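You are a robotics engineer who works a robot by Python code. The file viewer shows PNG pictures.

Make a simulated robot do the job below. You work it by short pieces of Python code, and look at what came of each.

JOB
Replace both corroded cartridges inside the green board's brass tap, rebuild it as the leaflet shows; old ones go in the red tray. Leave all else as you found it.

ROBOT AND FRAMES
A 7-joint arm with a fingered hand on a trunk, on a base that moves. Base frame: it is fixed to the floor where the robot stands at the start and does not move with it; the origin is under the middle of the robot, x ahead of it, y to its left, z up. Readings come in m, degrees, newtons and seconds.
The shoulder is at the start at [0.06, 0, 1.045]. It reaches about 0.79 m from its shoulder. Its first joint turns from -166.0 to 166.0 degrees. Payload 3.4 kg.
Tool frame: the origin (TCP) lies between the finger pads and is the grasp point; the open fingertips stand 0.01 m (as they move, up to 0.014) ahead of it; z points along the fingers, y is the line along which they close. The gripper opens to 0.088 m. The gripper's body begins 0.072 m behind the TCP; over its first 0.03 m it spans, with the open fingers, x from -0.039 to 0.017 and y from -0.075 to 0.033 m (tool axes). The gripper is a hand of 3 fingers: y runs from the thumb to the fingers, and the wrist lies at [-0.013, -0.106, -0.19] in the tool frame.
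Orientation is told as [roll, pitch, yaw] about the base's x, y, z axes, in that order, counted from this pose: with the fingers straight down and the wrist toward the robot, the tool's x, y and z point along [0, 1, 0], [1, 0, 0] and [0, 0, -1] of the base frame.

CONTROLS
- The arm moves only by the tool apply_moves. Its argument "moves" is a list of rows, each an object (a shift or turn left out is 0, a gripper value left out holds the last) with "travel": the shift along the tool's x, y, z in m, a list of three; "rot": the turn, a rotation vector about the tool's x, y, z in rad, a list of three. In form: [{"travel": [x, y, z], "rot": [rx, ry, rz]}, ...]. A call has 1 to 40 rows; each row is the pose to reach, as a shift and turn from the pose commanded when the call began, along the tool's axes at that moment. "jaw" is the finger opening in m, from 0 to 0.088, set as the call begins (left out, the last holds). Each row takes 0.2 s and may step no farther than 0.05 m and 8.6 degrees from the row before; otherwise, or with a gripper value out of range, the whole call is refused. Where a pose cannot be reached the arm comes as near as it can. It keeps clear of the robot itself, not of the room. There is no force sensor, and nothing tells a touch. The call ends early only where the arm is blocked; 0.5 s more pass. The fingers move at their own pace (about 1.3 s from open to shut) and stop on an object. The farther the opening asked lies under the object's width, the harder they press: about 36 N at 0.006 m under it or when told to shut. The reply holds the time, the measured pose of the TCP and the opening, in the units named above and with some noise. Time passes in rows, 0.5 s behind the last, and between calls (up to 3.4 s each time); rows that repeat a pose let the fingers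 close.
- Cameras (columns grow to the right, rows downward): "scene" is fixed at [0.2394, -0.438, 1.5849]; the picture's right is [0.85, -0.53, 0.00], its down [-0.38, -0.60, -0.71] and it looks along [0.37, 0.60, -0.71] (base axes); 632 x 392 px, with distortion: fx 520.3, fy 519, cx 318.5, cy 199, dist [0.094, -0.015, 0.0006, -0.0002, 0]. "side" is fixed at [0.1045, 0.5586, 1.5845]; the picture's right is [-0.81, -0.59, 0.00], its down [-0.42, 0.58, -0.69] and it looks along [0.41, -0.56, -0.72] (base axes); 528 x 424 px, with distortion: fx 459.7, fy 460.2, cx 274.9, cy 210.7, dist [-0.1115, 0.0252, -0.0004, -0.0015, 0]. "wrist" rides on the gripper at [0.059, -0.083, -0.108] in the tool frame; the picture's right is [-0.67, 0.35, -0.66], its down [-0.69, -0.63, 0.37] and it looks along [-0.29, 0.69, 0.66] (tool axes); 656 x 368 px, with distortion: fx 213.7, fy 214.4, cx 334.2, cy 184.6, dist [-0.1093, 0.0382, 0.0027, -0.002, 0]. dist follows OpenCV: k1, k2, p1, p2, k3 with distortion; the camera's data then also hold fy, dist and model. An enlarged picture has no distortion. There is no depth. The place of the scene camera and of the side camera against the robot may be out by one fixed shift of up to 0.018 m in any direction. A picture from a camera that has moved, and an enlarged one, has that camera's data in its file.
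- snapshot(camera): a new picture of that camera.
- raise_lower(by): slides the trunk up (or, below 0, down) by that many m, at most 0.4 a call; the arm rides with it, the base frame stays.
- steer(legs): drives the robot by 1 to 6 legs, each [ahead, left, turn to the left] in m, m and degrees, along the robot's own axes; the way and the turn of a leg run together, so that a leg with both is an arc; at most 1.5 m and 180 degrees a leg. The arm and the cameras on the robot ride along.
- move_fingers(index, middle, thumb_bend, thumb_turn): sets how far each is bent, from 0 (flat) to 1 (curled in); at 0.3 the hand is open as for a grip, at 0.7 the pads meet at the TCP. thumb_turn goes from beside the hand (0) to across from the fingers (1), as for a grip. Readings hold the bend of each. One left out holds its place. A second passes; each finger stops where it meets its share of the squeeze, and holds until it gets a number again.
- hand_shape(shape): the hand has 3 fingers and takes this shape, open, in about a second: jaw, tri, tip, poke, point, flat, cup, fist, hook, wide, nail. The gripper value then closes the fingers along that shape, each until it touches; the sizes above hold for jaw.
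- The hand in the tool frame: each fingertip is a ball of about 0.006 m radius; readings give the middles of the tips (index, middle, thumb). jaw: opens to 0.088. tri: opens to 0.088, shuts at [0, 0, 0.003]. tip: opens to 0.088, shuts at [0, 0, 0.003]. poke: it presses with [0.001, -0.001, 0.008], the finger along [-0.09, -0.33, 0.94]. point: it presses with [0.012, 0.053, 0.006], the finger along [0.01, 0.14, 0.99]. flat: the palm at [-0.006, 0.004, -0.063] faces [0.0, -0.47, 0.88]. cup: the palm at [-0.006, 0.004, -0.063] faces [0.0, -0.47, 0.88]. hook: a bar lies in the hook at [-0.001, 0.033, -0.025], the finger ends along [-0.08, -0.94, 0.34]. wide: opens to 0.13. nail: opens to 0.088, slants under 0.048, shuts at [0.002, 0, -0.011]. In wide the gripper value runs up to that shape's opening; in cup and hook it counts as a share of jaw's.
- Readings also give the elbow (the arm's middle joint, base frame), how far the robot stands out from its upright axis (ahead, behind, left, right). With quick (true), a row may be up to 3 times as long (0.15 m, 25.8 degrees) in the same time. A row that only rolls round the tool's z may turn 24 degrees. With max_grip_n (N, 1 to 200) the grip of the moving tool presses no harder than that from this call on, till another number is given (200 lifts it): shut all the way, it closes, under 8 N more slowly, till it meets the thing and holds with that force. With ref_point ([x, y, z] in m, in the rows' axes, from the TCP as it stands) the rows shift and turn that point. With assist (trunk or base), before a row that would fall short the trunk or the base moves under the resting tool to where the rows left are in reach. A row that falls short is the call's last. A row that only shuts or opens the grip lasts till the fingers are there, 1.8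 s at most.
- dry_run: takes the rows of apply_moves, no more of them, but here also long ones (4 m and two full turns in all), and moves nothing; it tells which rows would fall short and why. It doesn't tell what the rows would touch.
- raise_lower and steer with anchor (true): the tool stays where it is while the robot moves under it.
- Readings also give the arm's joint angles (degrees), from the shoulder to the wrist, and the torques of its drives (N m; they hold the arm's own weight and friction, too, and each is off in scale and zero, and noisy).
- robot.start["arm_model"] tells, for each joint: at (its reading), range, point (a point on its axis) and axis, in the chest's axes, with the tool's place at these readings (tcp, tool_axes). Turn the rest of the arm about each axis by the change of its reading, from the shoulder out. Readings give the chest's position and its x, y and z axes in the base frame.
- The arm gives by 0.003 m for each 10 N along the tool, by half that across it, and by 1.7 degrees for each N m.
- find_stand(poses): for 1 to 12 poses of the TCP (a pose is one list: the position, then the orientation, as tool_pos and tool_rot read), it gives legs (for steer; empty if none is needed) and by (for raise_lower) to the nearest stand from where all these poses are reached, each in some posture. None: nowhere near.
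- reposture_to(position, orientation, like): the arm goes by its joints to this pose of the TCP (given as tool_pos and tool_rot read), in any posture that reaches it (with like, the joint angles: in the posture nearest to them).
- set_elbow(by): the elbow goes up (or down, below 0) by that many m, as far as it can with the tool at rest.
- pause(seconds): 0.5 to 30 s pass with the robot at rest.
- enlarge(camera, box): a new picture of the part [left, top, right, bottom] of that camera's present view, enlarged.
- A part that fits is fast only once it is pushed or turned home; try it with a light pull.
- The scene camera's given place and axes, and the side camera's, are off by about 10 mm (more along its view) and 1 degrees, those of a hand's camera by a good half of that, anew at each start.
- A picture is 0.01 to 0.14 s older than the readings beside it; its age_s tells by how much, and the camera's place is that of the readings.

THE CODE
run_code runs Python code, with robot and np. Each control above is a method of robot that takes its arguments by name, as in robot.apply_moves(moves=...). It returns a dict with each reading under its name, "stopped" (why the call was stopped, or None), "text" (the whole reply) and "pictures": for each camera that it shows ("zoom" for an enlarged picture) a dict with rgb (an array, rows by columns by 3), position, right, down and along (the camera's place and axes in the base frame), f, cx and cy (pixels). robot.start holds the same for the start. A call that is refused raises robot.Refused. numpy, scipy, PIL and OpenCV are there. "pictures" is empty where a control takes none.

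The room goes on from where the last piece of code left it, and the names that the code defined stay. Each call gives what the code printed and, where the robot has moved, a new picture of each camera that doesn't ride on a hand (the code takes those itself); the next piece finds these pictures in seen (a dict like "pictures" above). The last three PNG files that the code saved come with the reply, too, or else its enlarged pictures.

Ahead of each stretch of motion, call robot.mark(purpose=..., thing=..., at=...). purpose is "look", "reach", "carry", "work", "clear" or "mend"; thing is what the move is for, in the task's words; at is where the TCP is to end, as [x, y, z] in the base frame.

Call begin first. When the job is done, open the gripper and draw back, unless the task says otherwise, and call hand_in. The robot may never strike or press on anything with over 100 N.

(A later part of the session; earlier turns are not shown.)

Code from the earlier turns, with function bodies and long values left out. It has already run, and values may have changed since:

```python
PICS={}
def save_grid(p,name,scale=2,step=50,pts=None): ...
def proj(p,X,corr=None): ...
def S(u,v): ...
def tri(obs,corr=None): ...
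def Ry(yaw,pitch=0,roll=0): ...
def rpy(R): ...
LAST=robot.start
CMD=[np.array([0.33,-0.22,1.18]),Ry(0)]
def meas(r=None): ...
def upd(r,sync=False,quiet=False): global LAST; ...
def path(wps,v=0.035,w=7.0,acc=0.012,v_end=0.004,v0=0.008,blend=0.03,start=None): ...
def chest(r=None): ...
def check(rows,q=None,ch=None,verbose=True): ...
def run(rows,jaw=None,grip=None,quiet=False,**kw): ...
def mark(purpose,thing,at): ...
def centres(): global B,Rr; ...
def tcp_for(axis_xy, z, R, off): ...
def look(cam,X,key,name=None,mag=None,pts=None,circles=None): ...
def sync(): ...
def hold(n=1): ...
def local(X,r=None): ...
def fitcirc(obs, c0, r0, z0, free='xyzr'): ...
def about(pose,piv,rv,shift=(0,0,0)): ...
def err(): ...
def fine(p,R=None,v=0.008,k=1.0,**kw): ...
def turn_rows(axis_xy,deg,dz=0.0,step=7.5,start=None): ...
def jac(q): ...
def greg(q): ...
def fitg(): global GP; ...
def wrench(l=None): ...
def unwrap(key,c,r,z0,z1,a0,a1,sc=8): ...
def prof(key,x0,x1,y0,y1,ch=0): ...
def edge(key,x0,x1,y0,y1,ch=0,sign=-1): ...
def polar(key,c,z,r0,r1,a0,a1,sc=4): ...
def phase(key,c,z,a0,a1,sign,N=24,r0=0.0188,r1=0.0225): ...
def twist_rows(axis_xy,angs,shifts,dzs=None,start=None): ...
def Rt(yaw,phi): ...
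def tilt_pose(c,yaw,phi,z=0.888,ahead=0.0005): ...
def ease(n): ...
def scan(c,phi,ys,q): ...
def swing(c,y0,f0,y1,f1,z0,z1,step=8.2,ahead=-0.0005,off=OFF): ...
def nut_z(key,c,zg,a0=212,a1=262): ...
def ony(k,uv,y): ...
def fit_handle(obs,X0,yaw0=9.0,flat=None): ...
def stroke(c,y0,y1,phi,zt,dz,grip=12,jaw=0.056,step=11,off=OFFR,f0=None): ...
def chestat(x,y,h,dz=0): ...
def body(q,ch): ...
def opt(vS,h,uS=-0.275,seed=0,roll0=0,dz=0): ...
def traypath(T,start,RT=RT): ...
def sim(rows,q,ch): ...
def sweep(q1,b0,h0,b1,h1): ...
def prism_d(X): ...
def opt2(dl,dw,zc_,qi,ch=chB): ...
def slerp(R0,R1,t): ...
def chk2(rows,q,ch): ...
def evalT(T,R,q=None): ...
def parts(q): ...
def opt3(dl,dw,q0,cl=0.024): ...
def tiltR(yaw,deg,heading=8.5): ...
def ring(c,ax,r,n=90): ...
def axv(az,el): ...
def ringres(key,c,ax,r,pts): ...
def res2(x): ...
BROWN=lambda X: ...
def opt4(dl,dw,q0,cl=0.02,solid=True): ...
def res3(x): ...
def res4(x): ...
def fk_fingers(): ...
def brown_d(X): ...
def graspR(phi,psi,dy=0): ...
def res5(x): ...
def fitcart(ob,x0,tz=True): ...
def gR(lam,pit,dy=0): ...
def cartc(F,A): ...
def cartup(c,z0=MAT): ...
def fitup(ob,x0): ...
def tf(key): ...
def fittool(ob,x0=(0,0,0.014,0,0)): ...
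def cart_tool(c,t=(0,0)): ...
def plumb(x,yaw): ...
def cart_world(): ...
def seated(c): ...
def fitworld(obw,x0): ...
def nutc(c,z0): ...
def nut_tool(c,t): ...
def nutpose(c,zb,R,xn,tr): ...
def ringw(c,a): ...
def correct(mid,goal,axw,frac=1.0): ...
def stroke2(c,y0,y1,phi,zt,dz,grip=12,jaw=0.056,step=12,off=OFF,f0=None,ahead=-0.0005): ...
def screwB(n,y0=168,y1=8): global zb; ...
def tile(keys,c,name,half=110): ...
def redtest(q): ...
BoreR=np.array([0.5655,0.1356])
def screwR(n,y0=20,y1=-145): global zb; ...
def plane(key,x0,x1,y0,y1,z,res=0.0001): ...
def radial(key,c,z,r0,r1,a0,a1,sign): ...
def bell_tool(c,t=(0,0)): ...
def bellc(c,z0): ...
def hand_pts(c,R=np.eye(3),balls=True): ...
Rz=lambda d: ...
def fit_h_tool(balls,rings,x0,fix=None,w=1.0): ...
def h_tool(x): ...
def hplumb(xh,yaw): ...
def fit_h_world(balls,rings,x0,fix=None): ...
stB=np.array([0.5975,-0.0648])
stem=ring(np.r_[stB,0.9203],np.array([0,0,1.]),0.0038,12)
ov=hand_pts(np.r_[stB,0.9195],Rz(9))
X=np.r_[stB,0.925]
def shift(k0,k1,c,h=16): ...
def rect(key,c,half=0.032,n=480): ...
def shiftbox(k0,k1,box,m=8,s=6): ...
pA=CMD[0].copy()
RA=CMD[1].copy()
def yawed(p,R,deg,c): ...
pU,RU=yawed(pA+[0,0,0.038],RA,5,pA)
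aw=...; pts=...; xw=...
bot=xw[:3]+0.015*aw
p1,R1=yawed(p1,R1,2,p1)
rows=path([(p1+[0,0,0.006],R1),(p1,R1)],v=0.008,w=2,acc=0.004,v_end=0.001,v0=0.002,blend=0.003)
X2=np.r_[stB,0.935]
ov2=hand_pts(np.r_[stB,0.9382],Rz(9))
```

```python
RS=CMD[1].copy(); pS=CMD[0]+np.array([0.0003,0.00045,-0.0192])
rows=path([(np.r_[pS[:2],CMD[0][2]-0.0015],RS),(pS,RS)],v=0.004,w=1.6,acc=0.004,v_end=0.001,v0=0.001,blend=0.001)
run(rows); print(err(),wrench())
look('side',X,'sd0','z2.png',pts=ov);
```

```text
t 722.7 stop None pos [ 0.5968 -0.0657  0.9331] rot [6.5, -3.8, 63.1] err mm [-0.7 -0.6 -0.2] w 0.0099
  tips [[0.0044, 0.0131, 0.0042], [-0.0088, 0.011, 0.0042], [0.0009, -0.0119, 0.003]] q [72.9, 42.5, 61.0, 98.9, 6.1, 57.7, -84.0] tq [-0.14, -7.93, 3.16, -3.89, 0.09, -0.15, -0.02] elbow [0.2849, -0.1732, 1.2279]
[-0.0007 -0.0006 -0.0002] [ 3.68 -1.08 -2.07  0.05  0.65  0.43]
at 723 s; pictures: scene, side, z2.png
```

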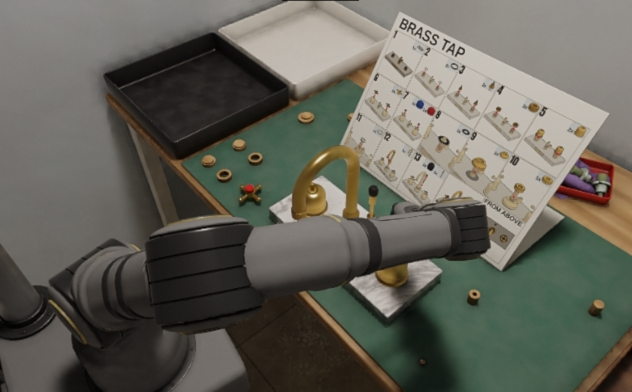

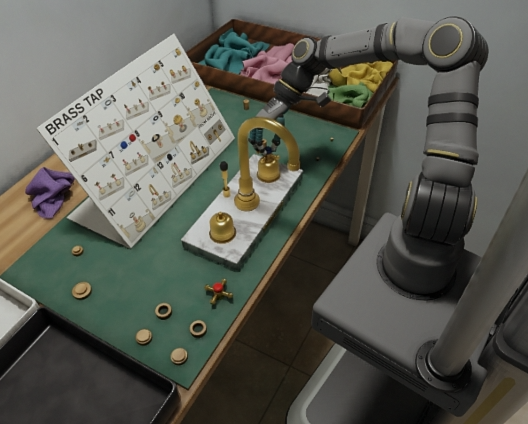

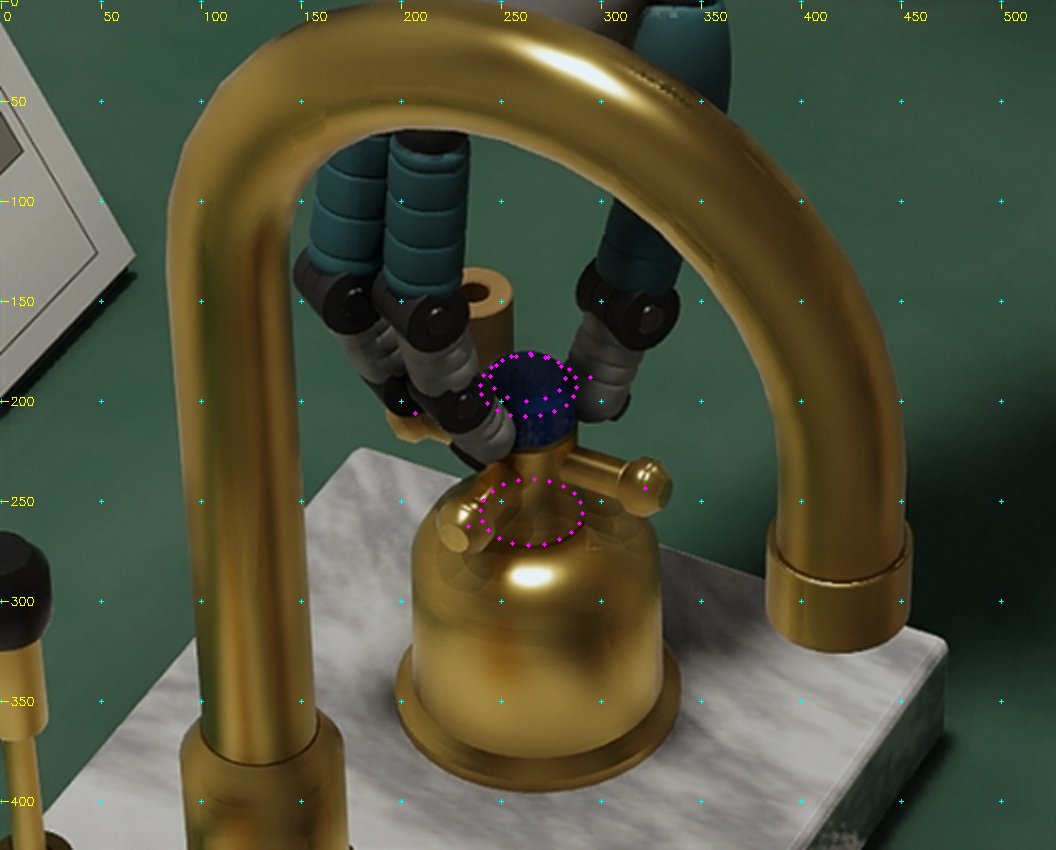

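```python
mark('work','blue cross handle',pS+[0,0,-0.012])
run([(pS+[0,0,-0.0008],RS)],grip=18,quiet=True)
r=robot.move_fingers(index=0.68,middle=0.685,thumb_bend=0.675); upd(r); print(wrench())
rows=[(pS+[0,0,-d],RS) for d in (0.003,0.006,0.009,0.0115,0.0125)]
run(rows); print(err(),wrench())
look('side',X,'sd1','z2.png',pts=ov)
look('wrist',meas()[0]+meas()[1]@np.array([0,0,0.02]),'w','z3.png');
```

```text
t 724.9 stop None pos [ 0.5972 -0.0637  0.9324] rot [6.3, -3.9, 63.2] err mm [-0.3  1.4 -0.1] w 0.0094
  tips [[0.0065, 0.0088, 0.0029], [-0.009, 0.0113, 0.003], [-0.002, -0.0128, 0.0008]] q [73.0, 42.6, 61.0, 99.2, 6.1, 57.4, -84.2] tq [1.22, -8.05, 2.66, -3.95, -0.14, -0.3, -0.1] elbow [0.2849, -0.1732, 1.2279]
[ 0.66 -2.46 -2.04  0.04  0.04  0.08]
t 726.5 stop None pos [ 0.5959 -0.0637  0.9296] rot [6.5, -4.6, 63.1] err mm [-1.6  1.4  8.8] w 0.0083
  tips [[0.0063, 0.0113, 0.0041], [-0.0051, 0.0133, -0.0005], [-0.0017, -0.0117, 0.0019]] q [72.8, 43.4, 60.7, 99.1, 6.2, 57.1, -84.5] tq [-0.13, -4.2, -1.71, 0.26, -2.15, -1.0, -0.43] elbow [0.2858, -0.1748, 1.2236]
[-0.0016  0.0014  0.0088] [  4.16  -0.7  -23.51   0.05   0.3    0.35]
at 727 s; pictures: scene, side, z2.png, z3.png
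```

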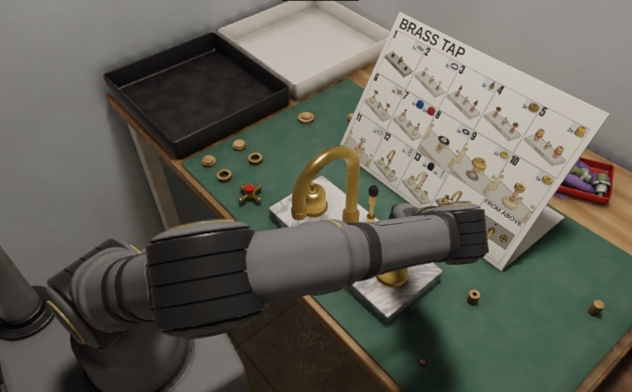

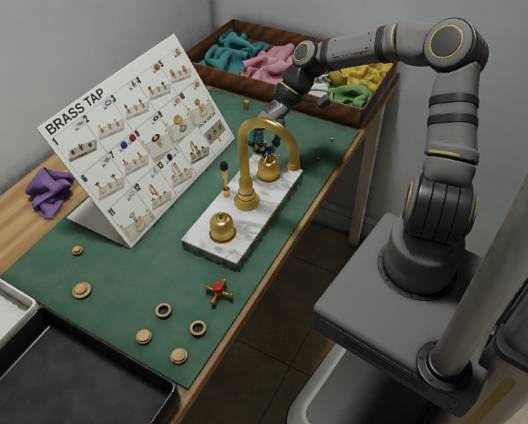

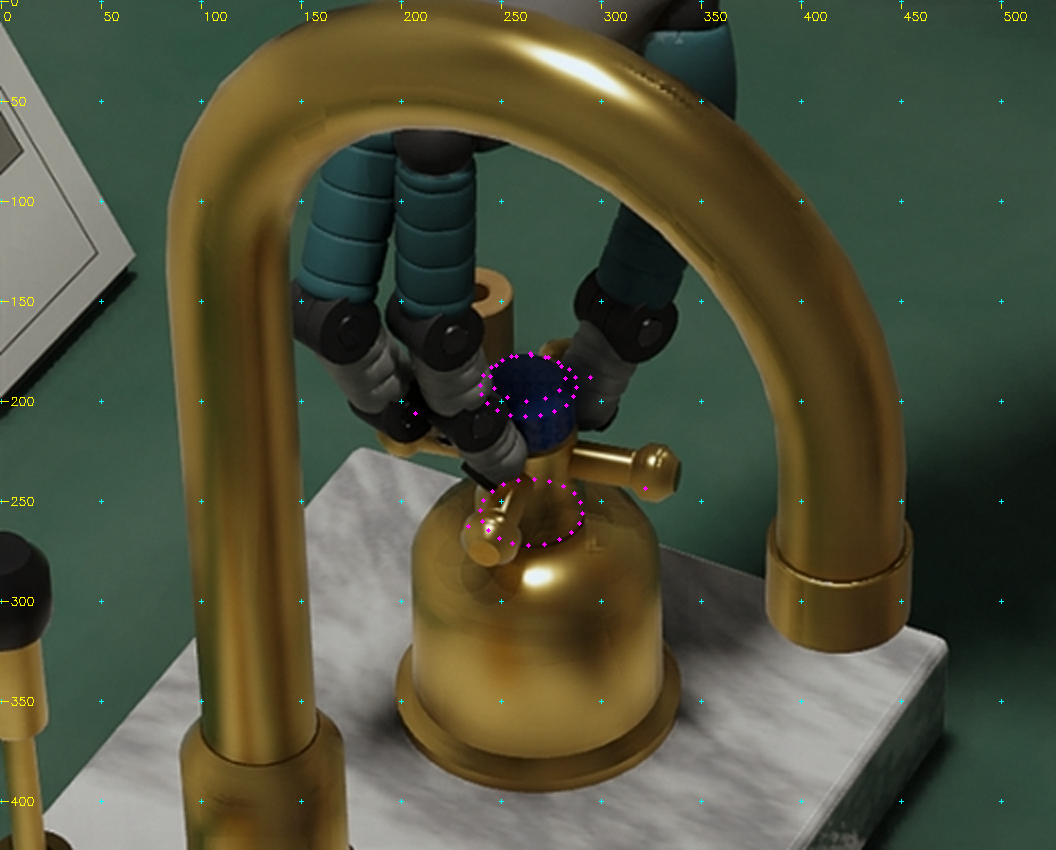

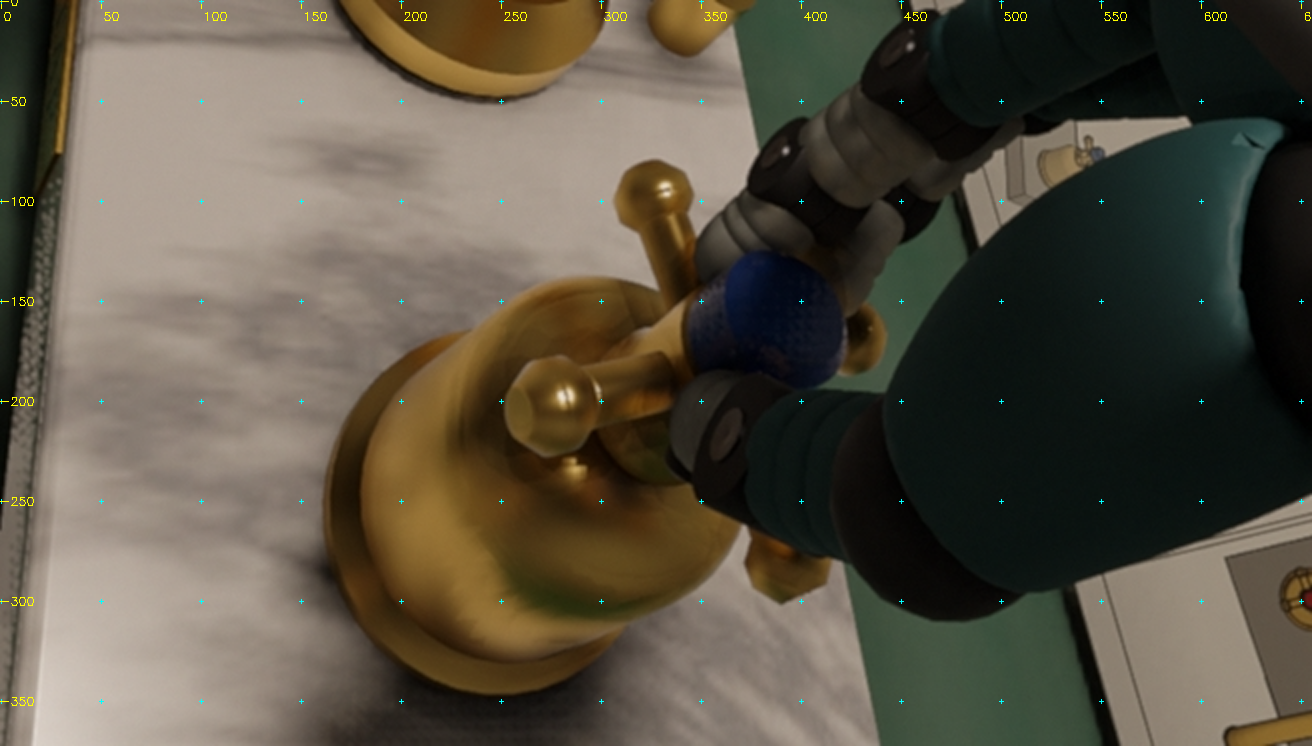

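```python
mark('work','blue cross handle',pS)
run([(np.r_[pS[:2],z],RS) for z in (0.924,0.928,0.931,0.9322)]); print(err(),wrench())
look('side',X,'sd2','z2.png',pts=ov)
look('wrist',meas()[0]+meas()[1]@np.array([0,0,0.02]),'w','z3.png');
```

```text
t 727.8 stop None pos [ 0.5962 -0.0659  0.9314] rot [6.4, -4.0, 63.2] err mm [-1.3 -0.8 -0.8] w 0.0081
  tips [[0.0058, 0.0126, 0.0057], [-0.0033, 0.0154, -0.0022], [-0.0023, -0.01, 0.0011]] q [73.1, 42.5, 60.9, 99.3, 6.1, 57.4, -84.3] tq [-0.65, -8.61, 4.35, -3.79, 0.66, -0.34, 0.01] elbow [0.2813, -0.1721, 1.2255]
[-0.0013 -0.0008 -0.0008] [ 2.53  1.56 -0.13 -0.11  0.14  0.06]
at 728 s; pictures: scene, side, z2.png, z3.png
```

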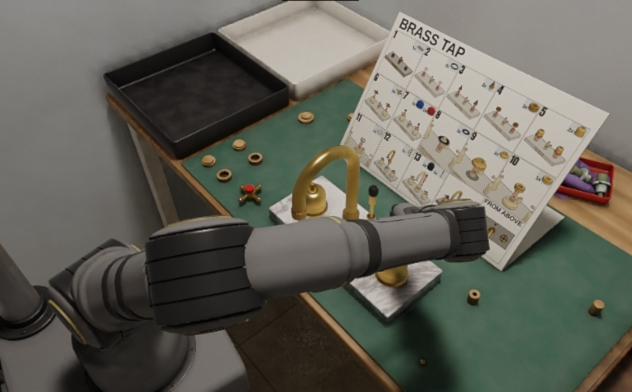

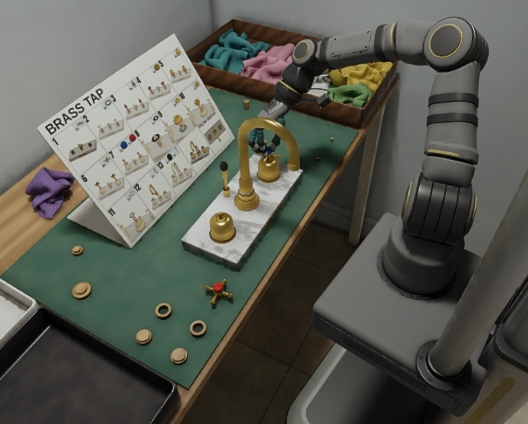

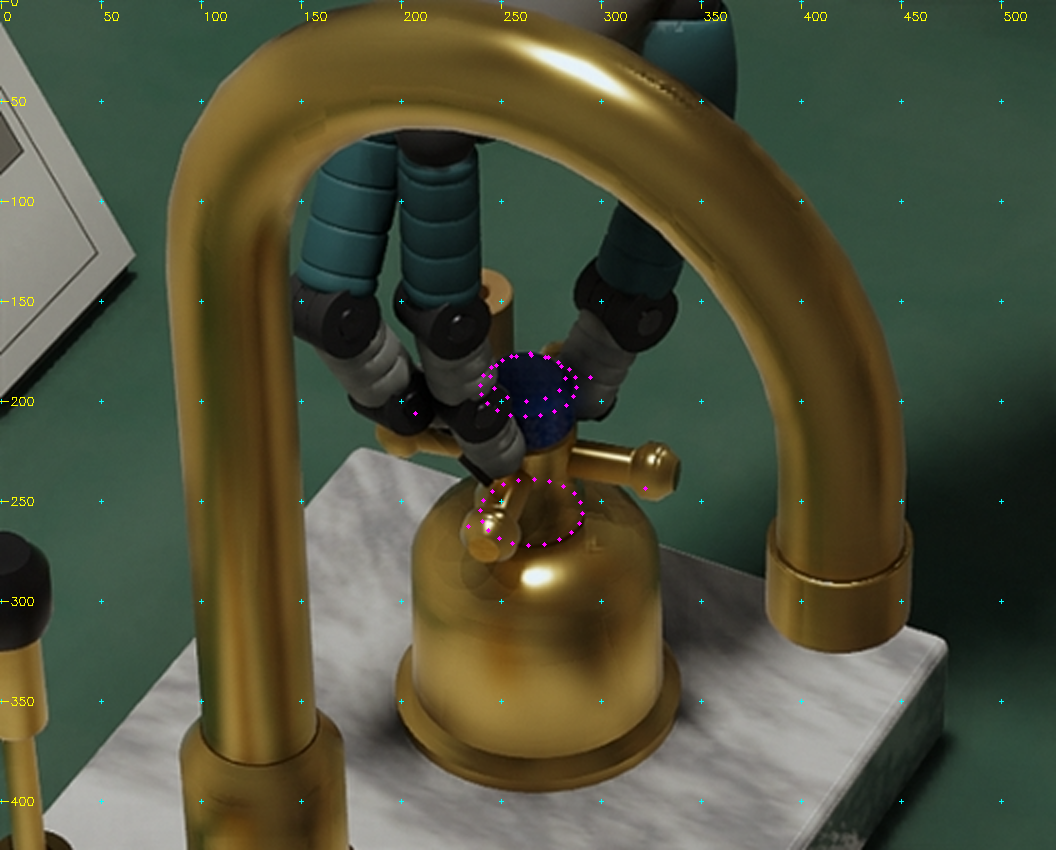

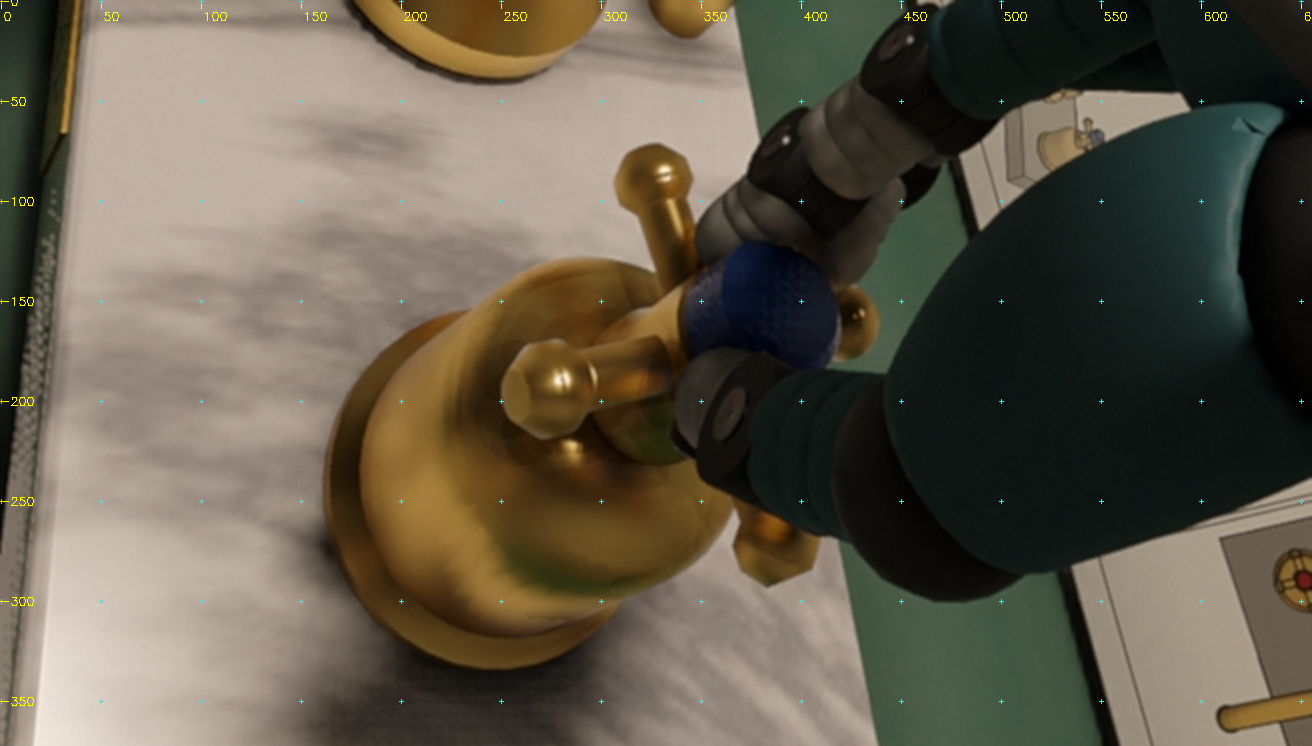

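```python
run([(np.r_[pS[:2],z],RS) for z in (0.9334,0.9342)]); print(err(),wrench())
look('side',X,'sd3','z2.png',pts=ov)
for nm,c,h in (('ball',(655,471),14),('ball+y',(490,535),12),('cap',(540,385),12),('knuckle',(435,170),10),('thumb',(690,40),10),('bell',(530,740),25)):
    try: print(nm,shift('sd2','sd3',c,h))
    except Exception as e: print(nm,'-')
```

```text
t 728.4 stop None pos [ 0.5968 -0.066   0.9328] rot [6.4, -3.9, 63.1] err mm [-0.7 -0.9 -1.4] w 0.0077
  tips [[0.0058, 0.0126, 0.0057], [-0.004, 0.0155, -0.0029], [-0.0023, -0.01, 0.0011]] q [73.1, 42.4, 61.0, 99.1, 6.2, 57.6, -84.2] tq [-0.28, -9.23, 4.98, -4.52, 0.88, -0.27, 0.05] elbow [0.2834, -0.1689, 1.2276]
[-0.0007 -0.0009 -0.0014] [ 1.79  1.11  3.27 -0.18  0.07 -0.01]
ball (array([-2., -5.]), 0.93)
ball+y (array([-2. , -2.5]), 0.98)
cap (array([-2., -2.]), 0.81)
knuckle (array([-1., -6.]), 0.99)
thumb -
bell (array([0., 0.]), 1.0)
at 728 s; pictures: scene, side, z2.png
```

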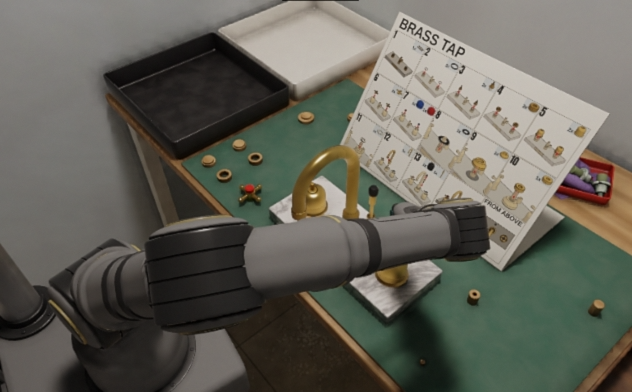

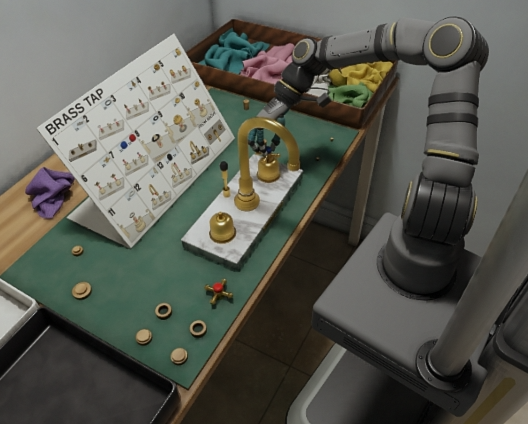

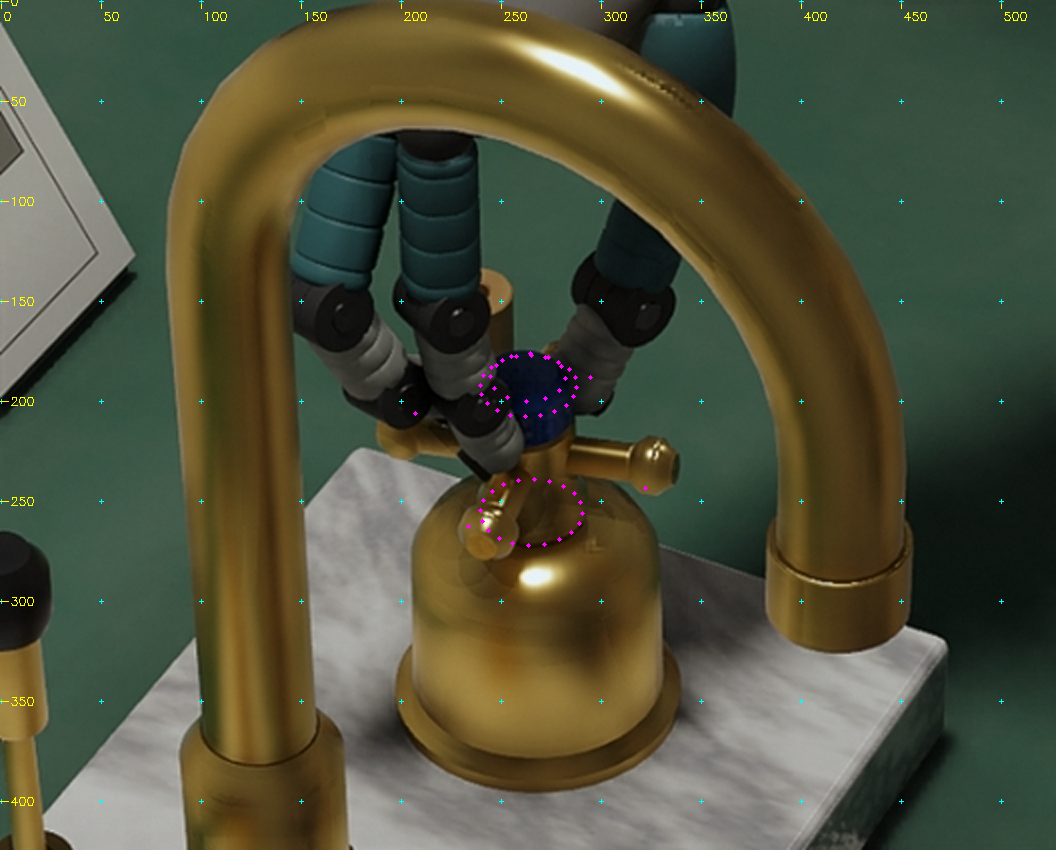

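```python
c_=np.r_[CMD[0][:2],0]+np.r_[(CMD[1]@np.array([0,-0.0005,0.002]))[:2],0]
p0,R0=CMD[0].copy(),CMD[1].copy()
rows=[]
for f,z in ((0.15,0.9336),(0.45,0.9328),(0.8,0.9320),(1,0.9312)):
    p,R=yawed(np.r_[p0[:2],z],R0,-13*f,c_); rows.append((p,R))
mark('work','blue cross handle',rows[-1][0])
check(rows); run(rows); print(err(),wrench())
look('side',X,'sd','z2.png',pts=ov); look('scene',X,'sc','z1.png',pts=ov);
```

```text
rows 4 clear {'spout': (0.045, 0, 1), 'leaf': (0.153, 3, 1), 'knob': (0.049, 0, 1)} ikerr 0.0001 q [ 78.  37.  63. 107.  12.  47. -79.] elbow [ 0.2649 -0.1598  1.2424]
t 729.9 stop None pos [ 0.5959 -0.0664  0.9307] rot [6.3, -4.0, 50.1] err mm [-1.6 -1.2 -0.5] w 0.0077
  tips [[0.0058, 0.0126, 0.0057], [-0.0048, 0.0162, -0.0038], [-0.0023, -0.009, 0.0008]] q [78.9, 38.1, 63.6, 107.1, 10.1, 46.7, -77.7] tq [0.01, -7.45, 3.53, -3.66, 0.32, -0.69, 0.01] elbow [0.2641, -0.163, 1.2408]
[-0.0016 -0.0012 -0.0005] [ 1.75  1.26 -2.07 -0.27 -0.14 -0.26]
at 730 s; pictures: scene, side, z2.png, z1.png
```

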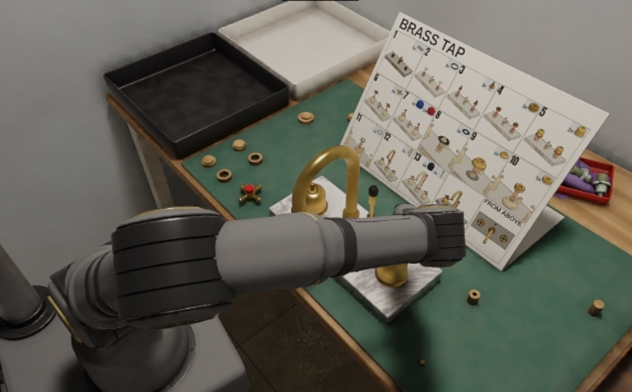

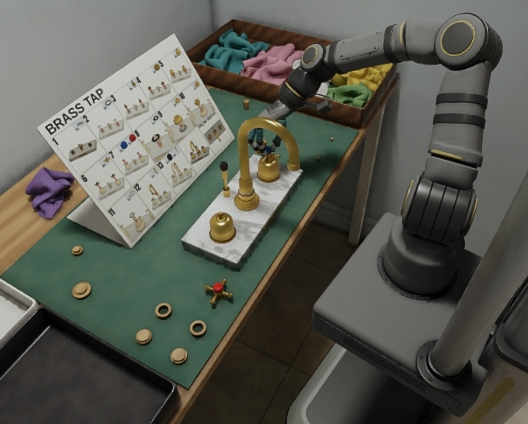

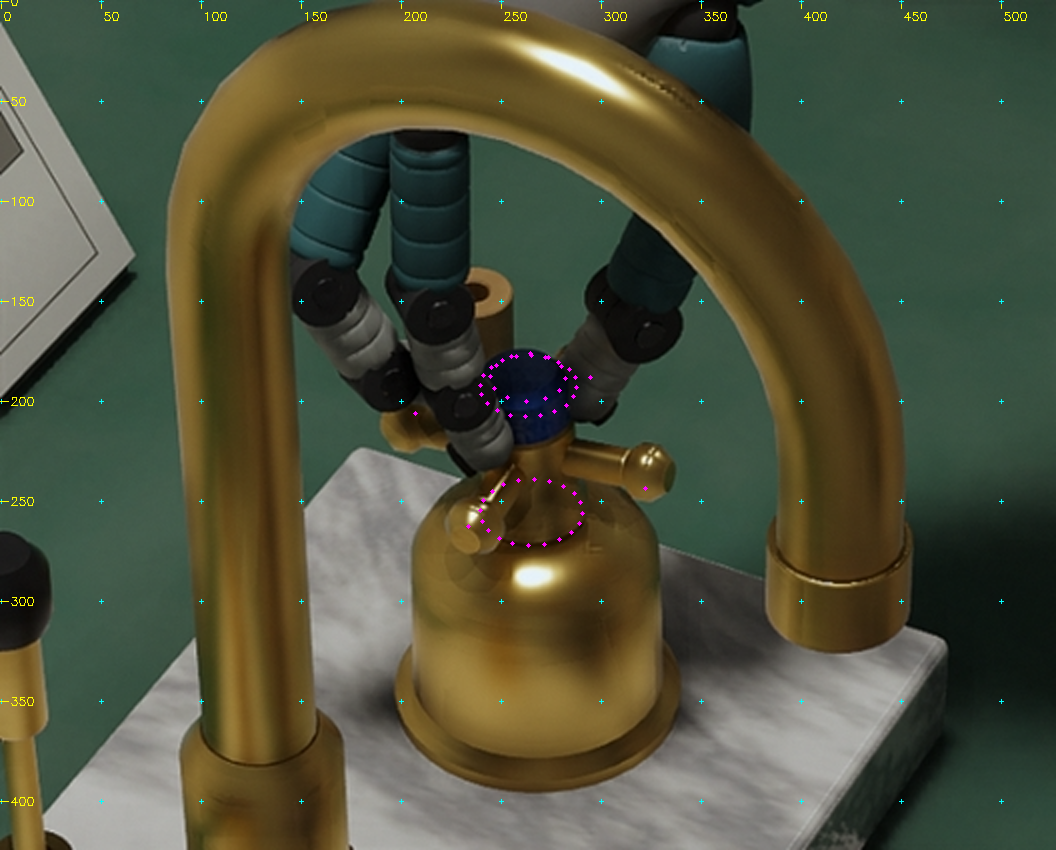

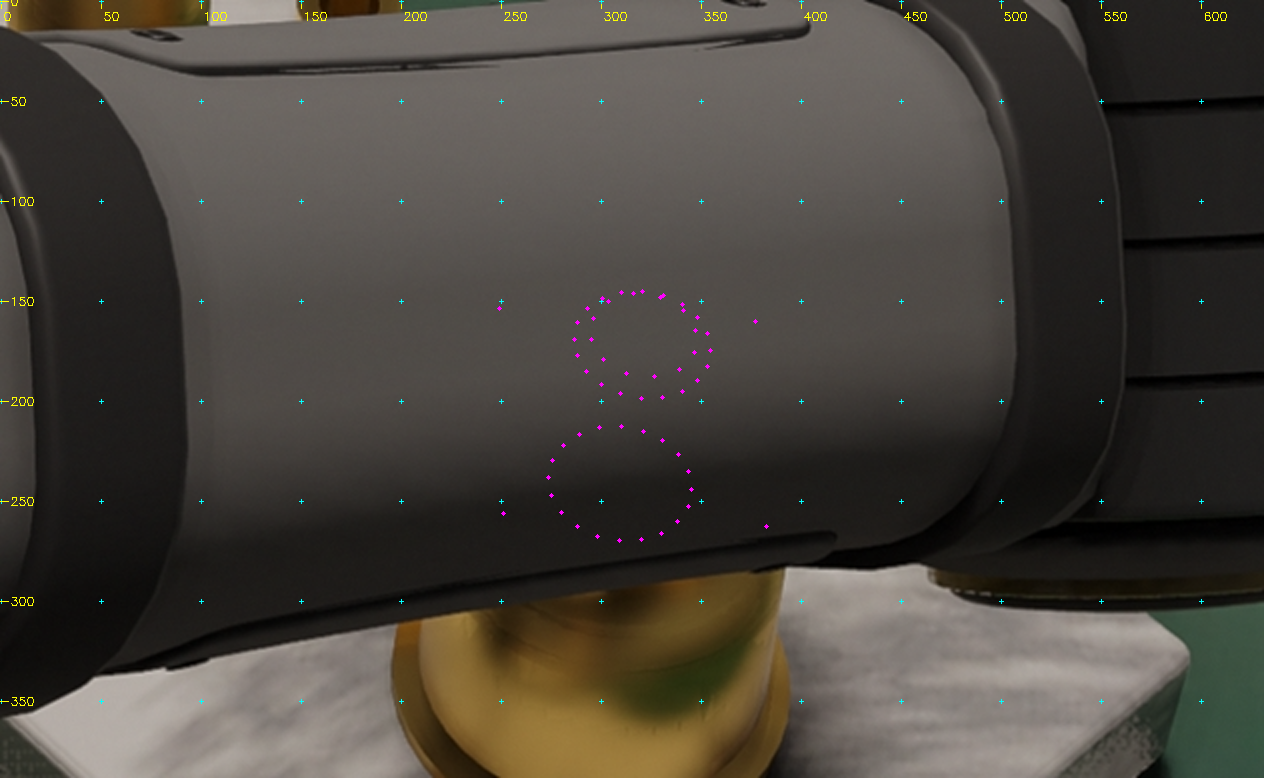

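```python
p0,R0=CMD[0].copy(),CMD[1].copy()
rows=[]
for f,z in ((0.5,0.9308),(1,0.9302)):
    p,R=yawed(np.r_[p0[:2]+f*np.array([-0.0008,0.0004]),z],R0,-7*f,c_); rows.append((p,R))
run(rows); print(err(),wrench())
look('side',X,'sd','z1.png',pts=ov)
pU=CMD[0]+[0,0,0.035]
mark('clear','blue cross handle',pU)
rows=[(CMD[0]+[0,0,d],CMD[1]) for d in (0.0003,0.002,0.008,0.02,0.035)]
run(rows,jaw=0.034,grip=7); print(wrench())
look('side',X,'sd','z2.png',pts=ov); look('scene',X,'sc','z3.png',pts=ov);
```

```text
t 730.8 stop None pos [ 0.5942 -0.0646  0.9313] rot [6.4, -4.1, 43.2] err mm [-2.6  0.1  1.1] w 0.0075
  tips [[0.0058, 0.0126, 0.0057], [-0.0037, 0.0161, -0.0037], [-0.0023, -0.009, 0.0008]] q [81.8, 35.0, 65.0, 111.5, 13.3, 40.8, -75.1] tq [-0.17, -6.53, 3.24, -3.24, 0.28, -0.54, 0.04] elbow [0.2528, -0.1552, 1.2512]
[-0.0026  0.0001  0.0011] [ 1.64  1.71 -3.12 -0.22 -0.09 -0.24]
t 732.4 stop None pos [ 0.5956 -0.0666  0.9638] rot [6.4, -4.0, 43.1] err mm [-1.2 -1.9 -1.4] w 0.0366
  tips [[0.0047, 0.0228, 0.0029], [-0.0084, 0.0261, 0.0034], [0.0001, -0.024, 0.003]] q [84.7, 30.9, 68.5, 109.6, 15.4, 45.7, -73.4] tq [0.58, -6.62, 3.18, -3.84, 0.41, 0.0, 0.01] elbow [0.2453, -0.1396, 1.263]
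[-2.76  0.61  1.1  -0.13 -0.36 -0.24]
at 732 s; pictures: scene, side, z1.png, z2.png, z3.png
```

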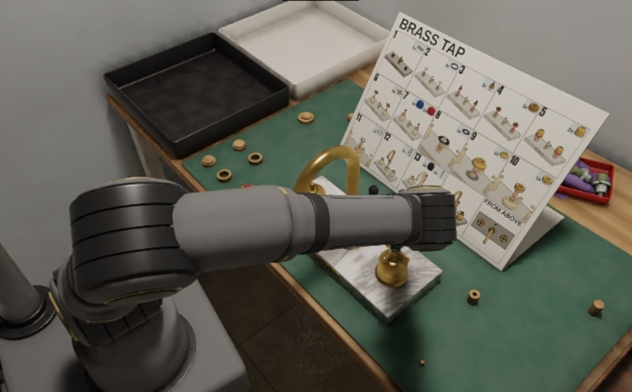

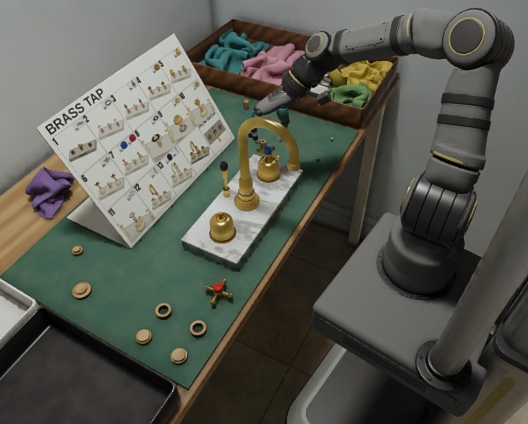

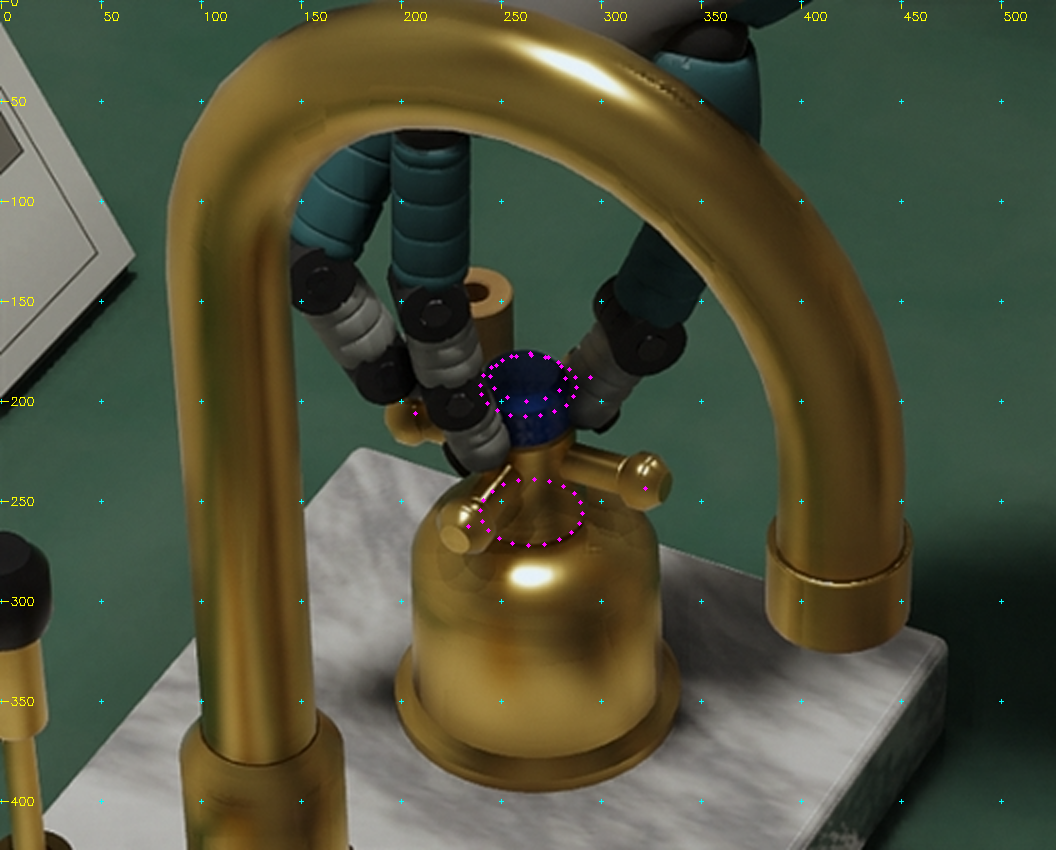

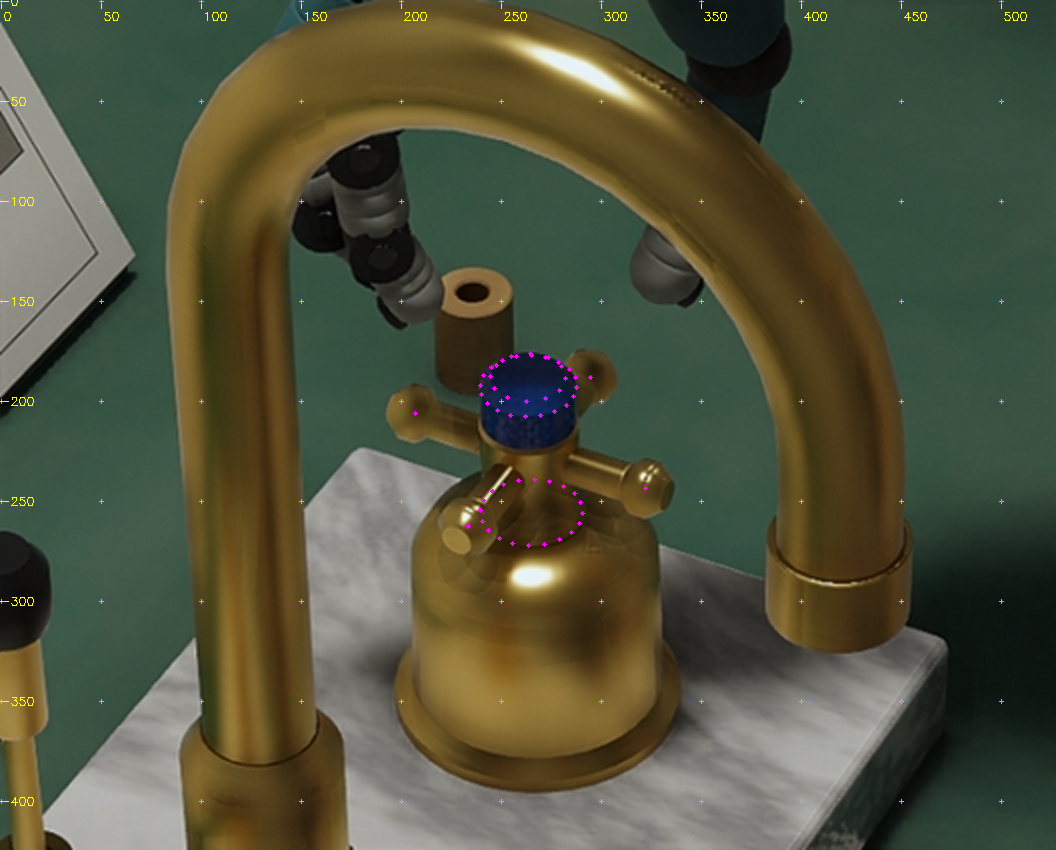

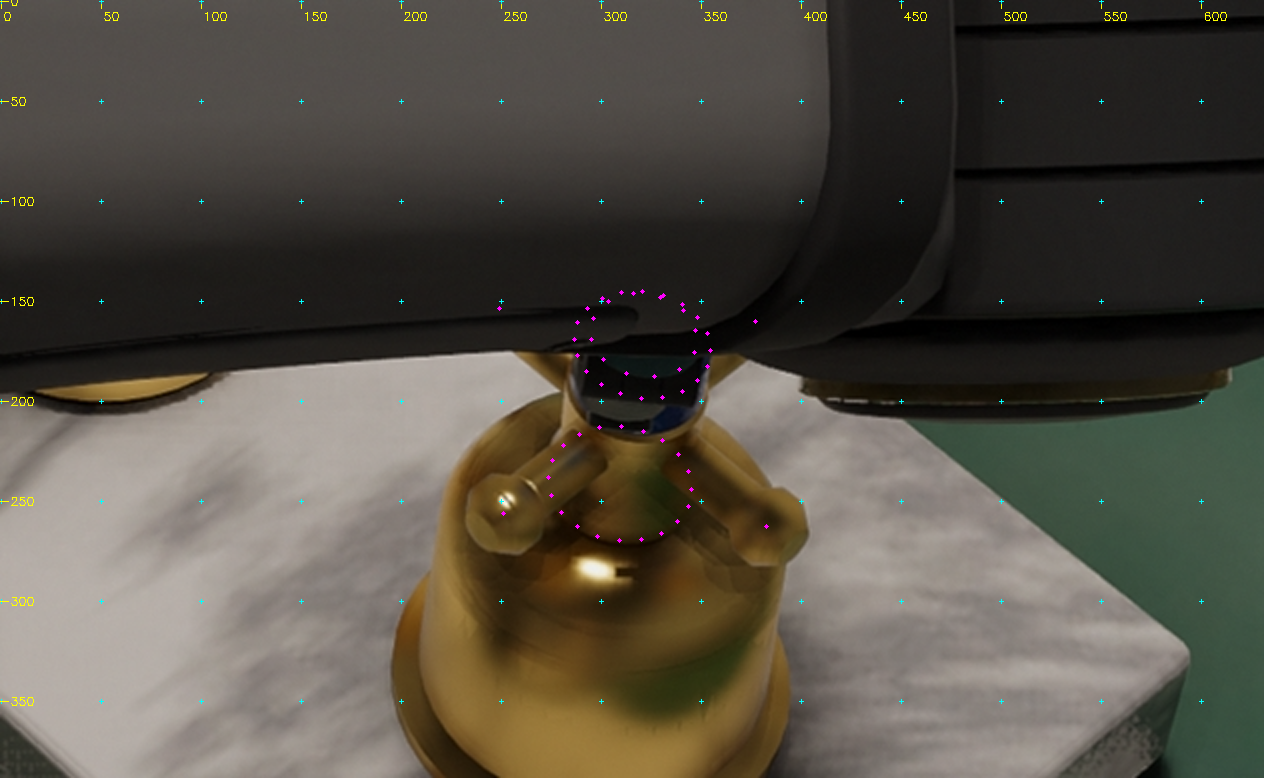

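```python
XR=np.array([0.485,0.243,0.845])
look('side',XR,'hd','z1.png',pts=hand_pts(XR,Rz(20)))
look('scene',XR,'hs','z2.png',pts=hand_pts(XR,Rz(20)))
```

```text
at 732 s; pictures: z1.png, z2.png
```

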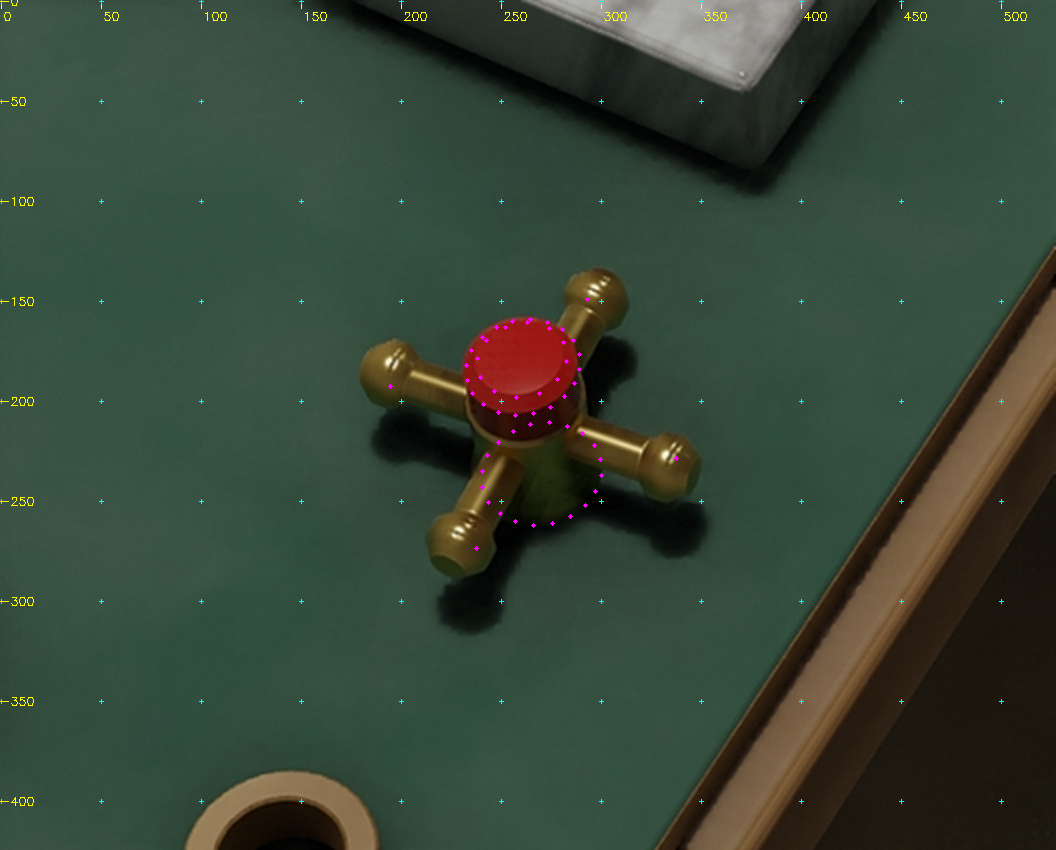

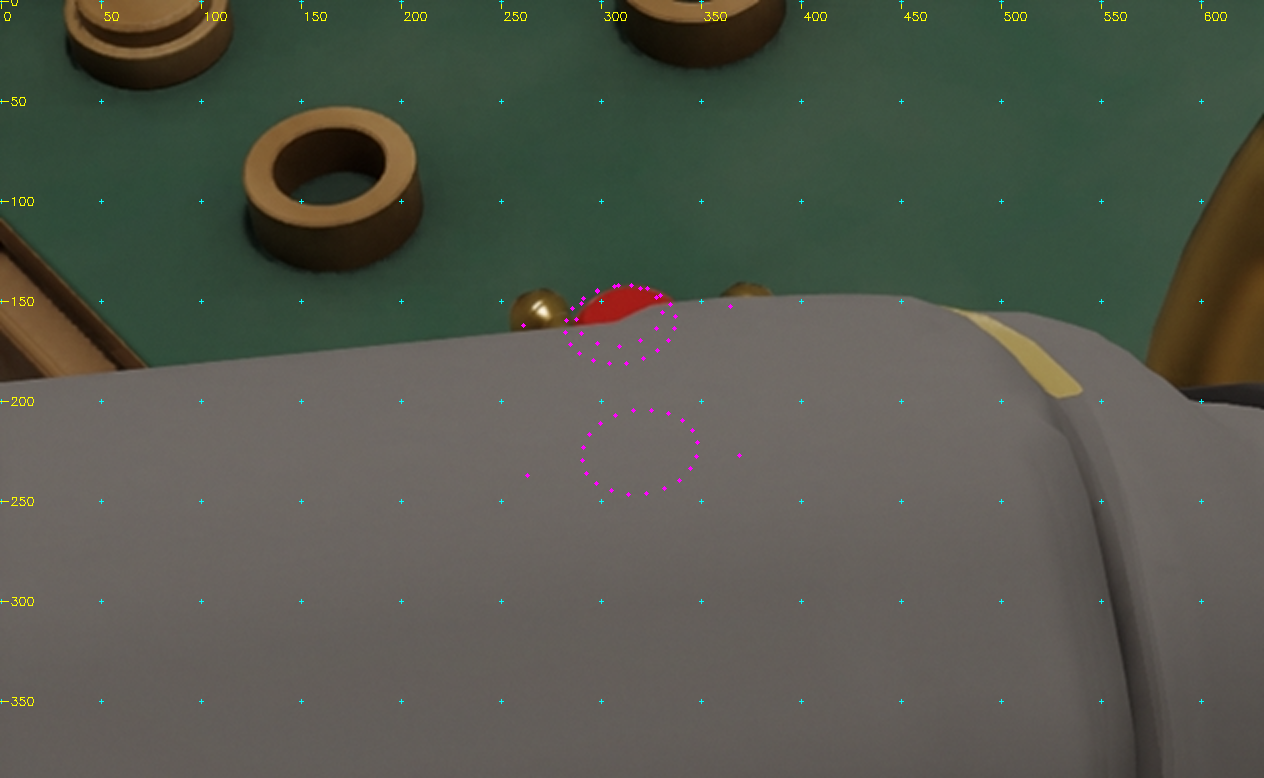

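```python
xr,ar,pts=fit_h_world([('hd',0,(391,373)),('hd',1,(461,544)),('hd',2,(668,467)),('hd',3,(596,298)),('hs',1,(540,318))],
   [('hd',-0.0155,0.009,[(464,365),(579,365),(521,317)]),('hs',-0.0175,0.007,[(632,286)])],[0.485,0.243,0.845,0,0,13],fix={3:(0,1000),4:(0,1000)})
save_grid(PICS['hd'],'z1.png',pts=proj(PICS['hd'],pts))
yawH=xr[5]-4
RH=Ry(yawH); pG=tcp_for(xr[:2],0.845+0.0152,RH,(-0.0007,0)); print(pG)
wps=[(np.array([0.605,-0.07,1.0]),Ry(38,0,6)),(np.array([0.665,-0.075,1.09]),Ry(15,10,10)),(np.array([0.70,0.03,1.15]),Ry(15,20)),(np.array([0.685,0.15,1.12]),Ry(15,14,-10)),(np.array([0.58,0.235,0.98]),Ry(10,4,-4)),(pG+[0.005,0,0.055],RH),(pG+[0,0,0.016],RH)]
rows=path(wps,v=0.04,w=7.5,acc=0.012)
q,_,_=check(rows); print(sim(rows,np.array(LAST['joint angles']),chest()))
for yw in (9,5,0):
    rr=path([(np.r_[BoreR,0.99],Ry(yw)),(np.r_[BoreR,0.92],Ry(yw))],start=rows[-1]); check(rr,q)
```

```text
world: middle [0.486  0.2427 0.8446] down axis [ 0. -0.] arms 15.0 rms 1.1 bottom [0.486  0.2427 0.8296]
[0.4858 0.2434 0.8602]
rows 22 clear {'spout': (0.059, 0, 1), 'leaf': (0.125, 10, 1), 'knob': (0.072, 0, 1)} ikerr 0.0002 q [ -9.  11.  40. 136. -84.  28. 111.] elbow [0.2683 0.0345 1.2965]
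[[ 84.  28.  68. 108.  16.  47. -70.   0.]
 [ 81.  24.  67. 104.  15.  50. -63.   0.]
 [ 75.  22.  62.  98.  12.  53. -51.   0.]
 [ 67.  22.  57.  89.   8.  58. -39.   0.]
 [ 58.  25.  52.  79.   1.  63. -26.   0.]
 [ 46.  27.  49.  69.  -7.  71. -15.   0.]
 [ 34.  31.  46.  58. -15.  78.  -9.   0.]
 [ 20.  37.  44.  42. -23.  89.  -5.   0.]
 [ 14.  37.  42.  43. -27.  88.  -1.   0.]
 [ 11.  33.  42.  51. -29.  82.   4.   0.]
 [  7.  31.  42.  57. -32.  78.  10.   0.]
 [  7.  26.  42.  70. -32.  70.  17.   0.]
 [  9.  20.  43.  83. -31.  61.  24.   0.]
 [  8.  16.  43.  93. -32.  53.  31.   0.]
 [  6.  13.  43. 102. -35.  46.  41.   0.]
 [  3.  11.  42. 110. -40.  40.  52.   0.]
 [  0.   8.  42. 119. -45.  34.  63.   0.]
 [ -3.   4.  42. 127. -52.  29.  74.   0.]
 [ -5.   4.  42. 132. -61.  27.  87.   0.]
 [ -7.   6.  41. 135. -72.  26.  99.   0.]
 [ -9.   9.  40. 136. -80.  27. 107.   0.]
 [ -9.  11.  40. 136. -84.  28. 111.   0.]]
rows 10 clear {'spout': (0.022, 9, 8), 'leaf': (0.142, 9, 1), 'knob': (0.07, 8, 1)} ikerr 0.0002 q [  4.   1.  26. 134. -44.  12.  53.] elbow [0.2375 0.0129 1.305 ]
rows 10 clear {'spout': (0.029, 9, 8), 'leaf': (0.142, 9, 1), 'knob': (0.068, 8, 1)} ikerr 0.0002 q [  5.   2.  29. 133. -52.  15.  65.] elbow [0.2385 0.0134 1.3048]
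rows 10 clear {'spout': (0.038, 9, 8), 'leaf': (0.143, 9, 1), 'knob': (0.065, 8, 1)} ikerr 0.0001 q [  6.   2.  31. 133. -57.  19.  76.] elbow [0.2407 0.0141 1.3045]
at 732 s; pictures: z1.png
```

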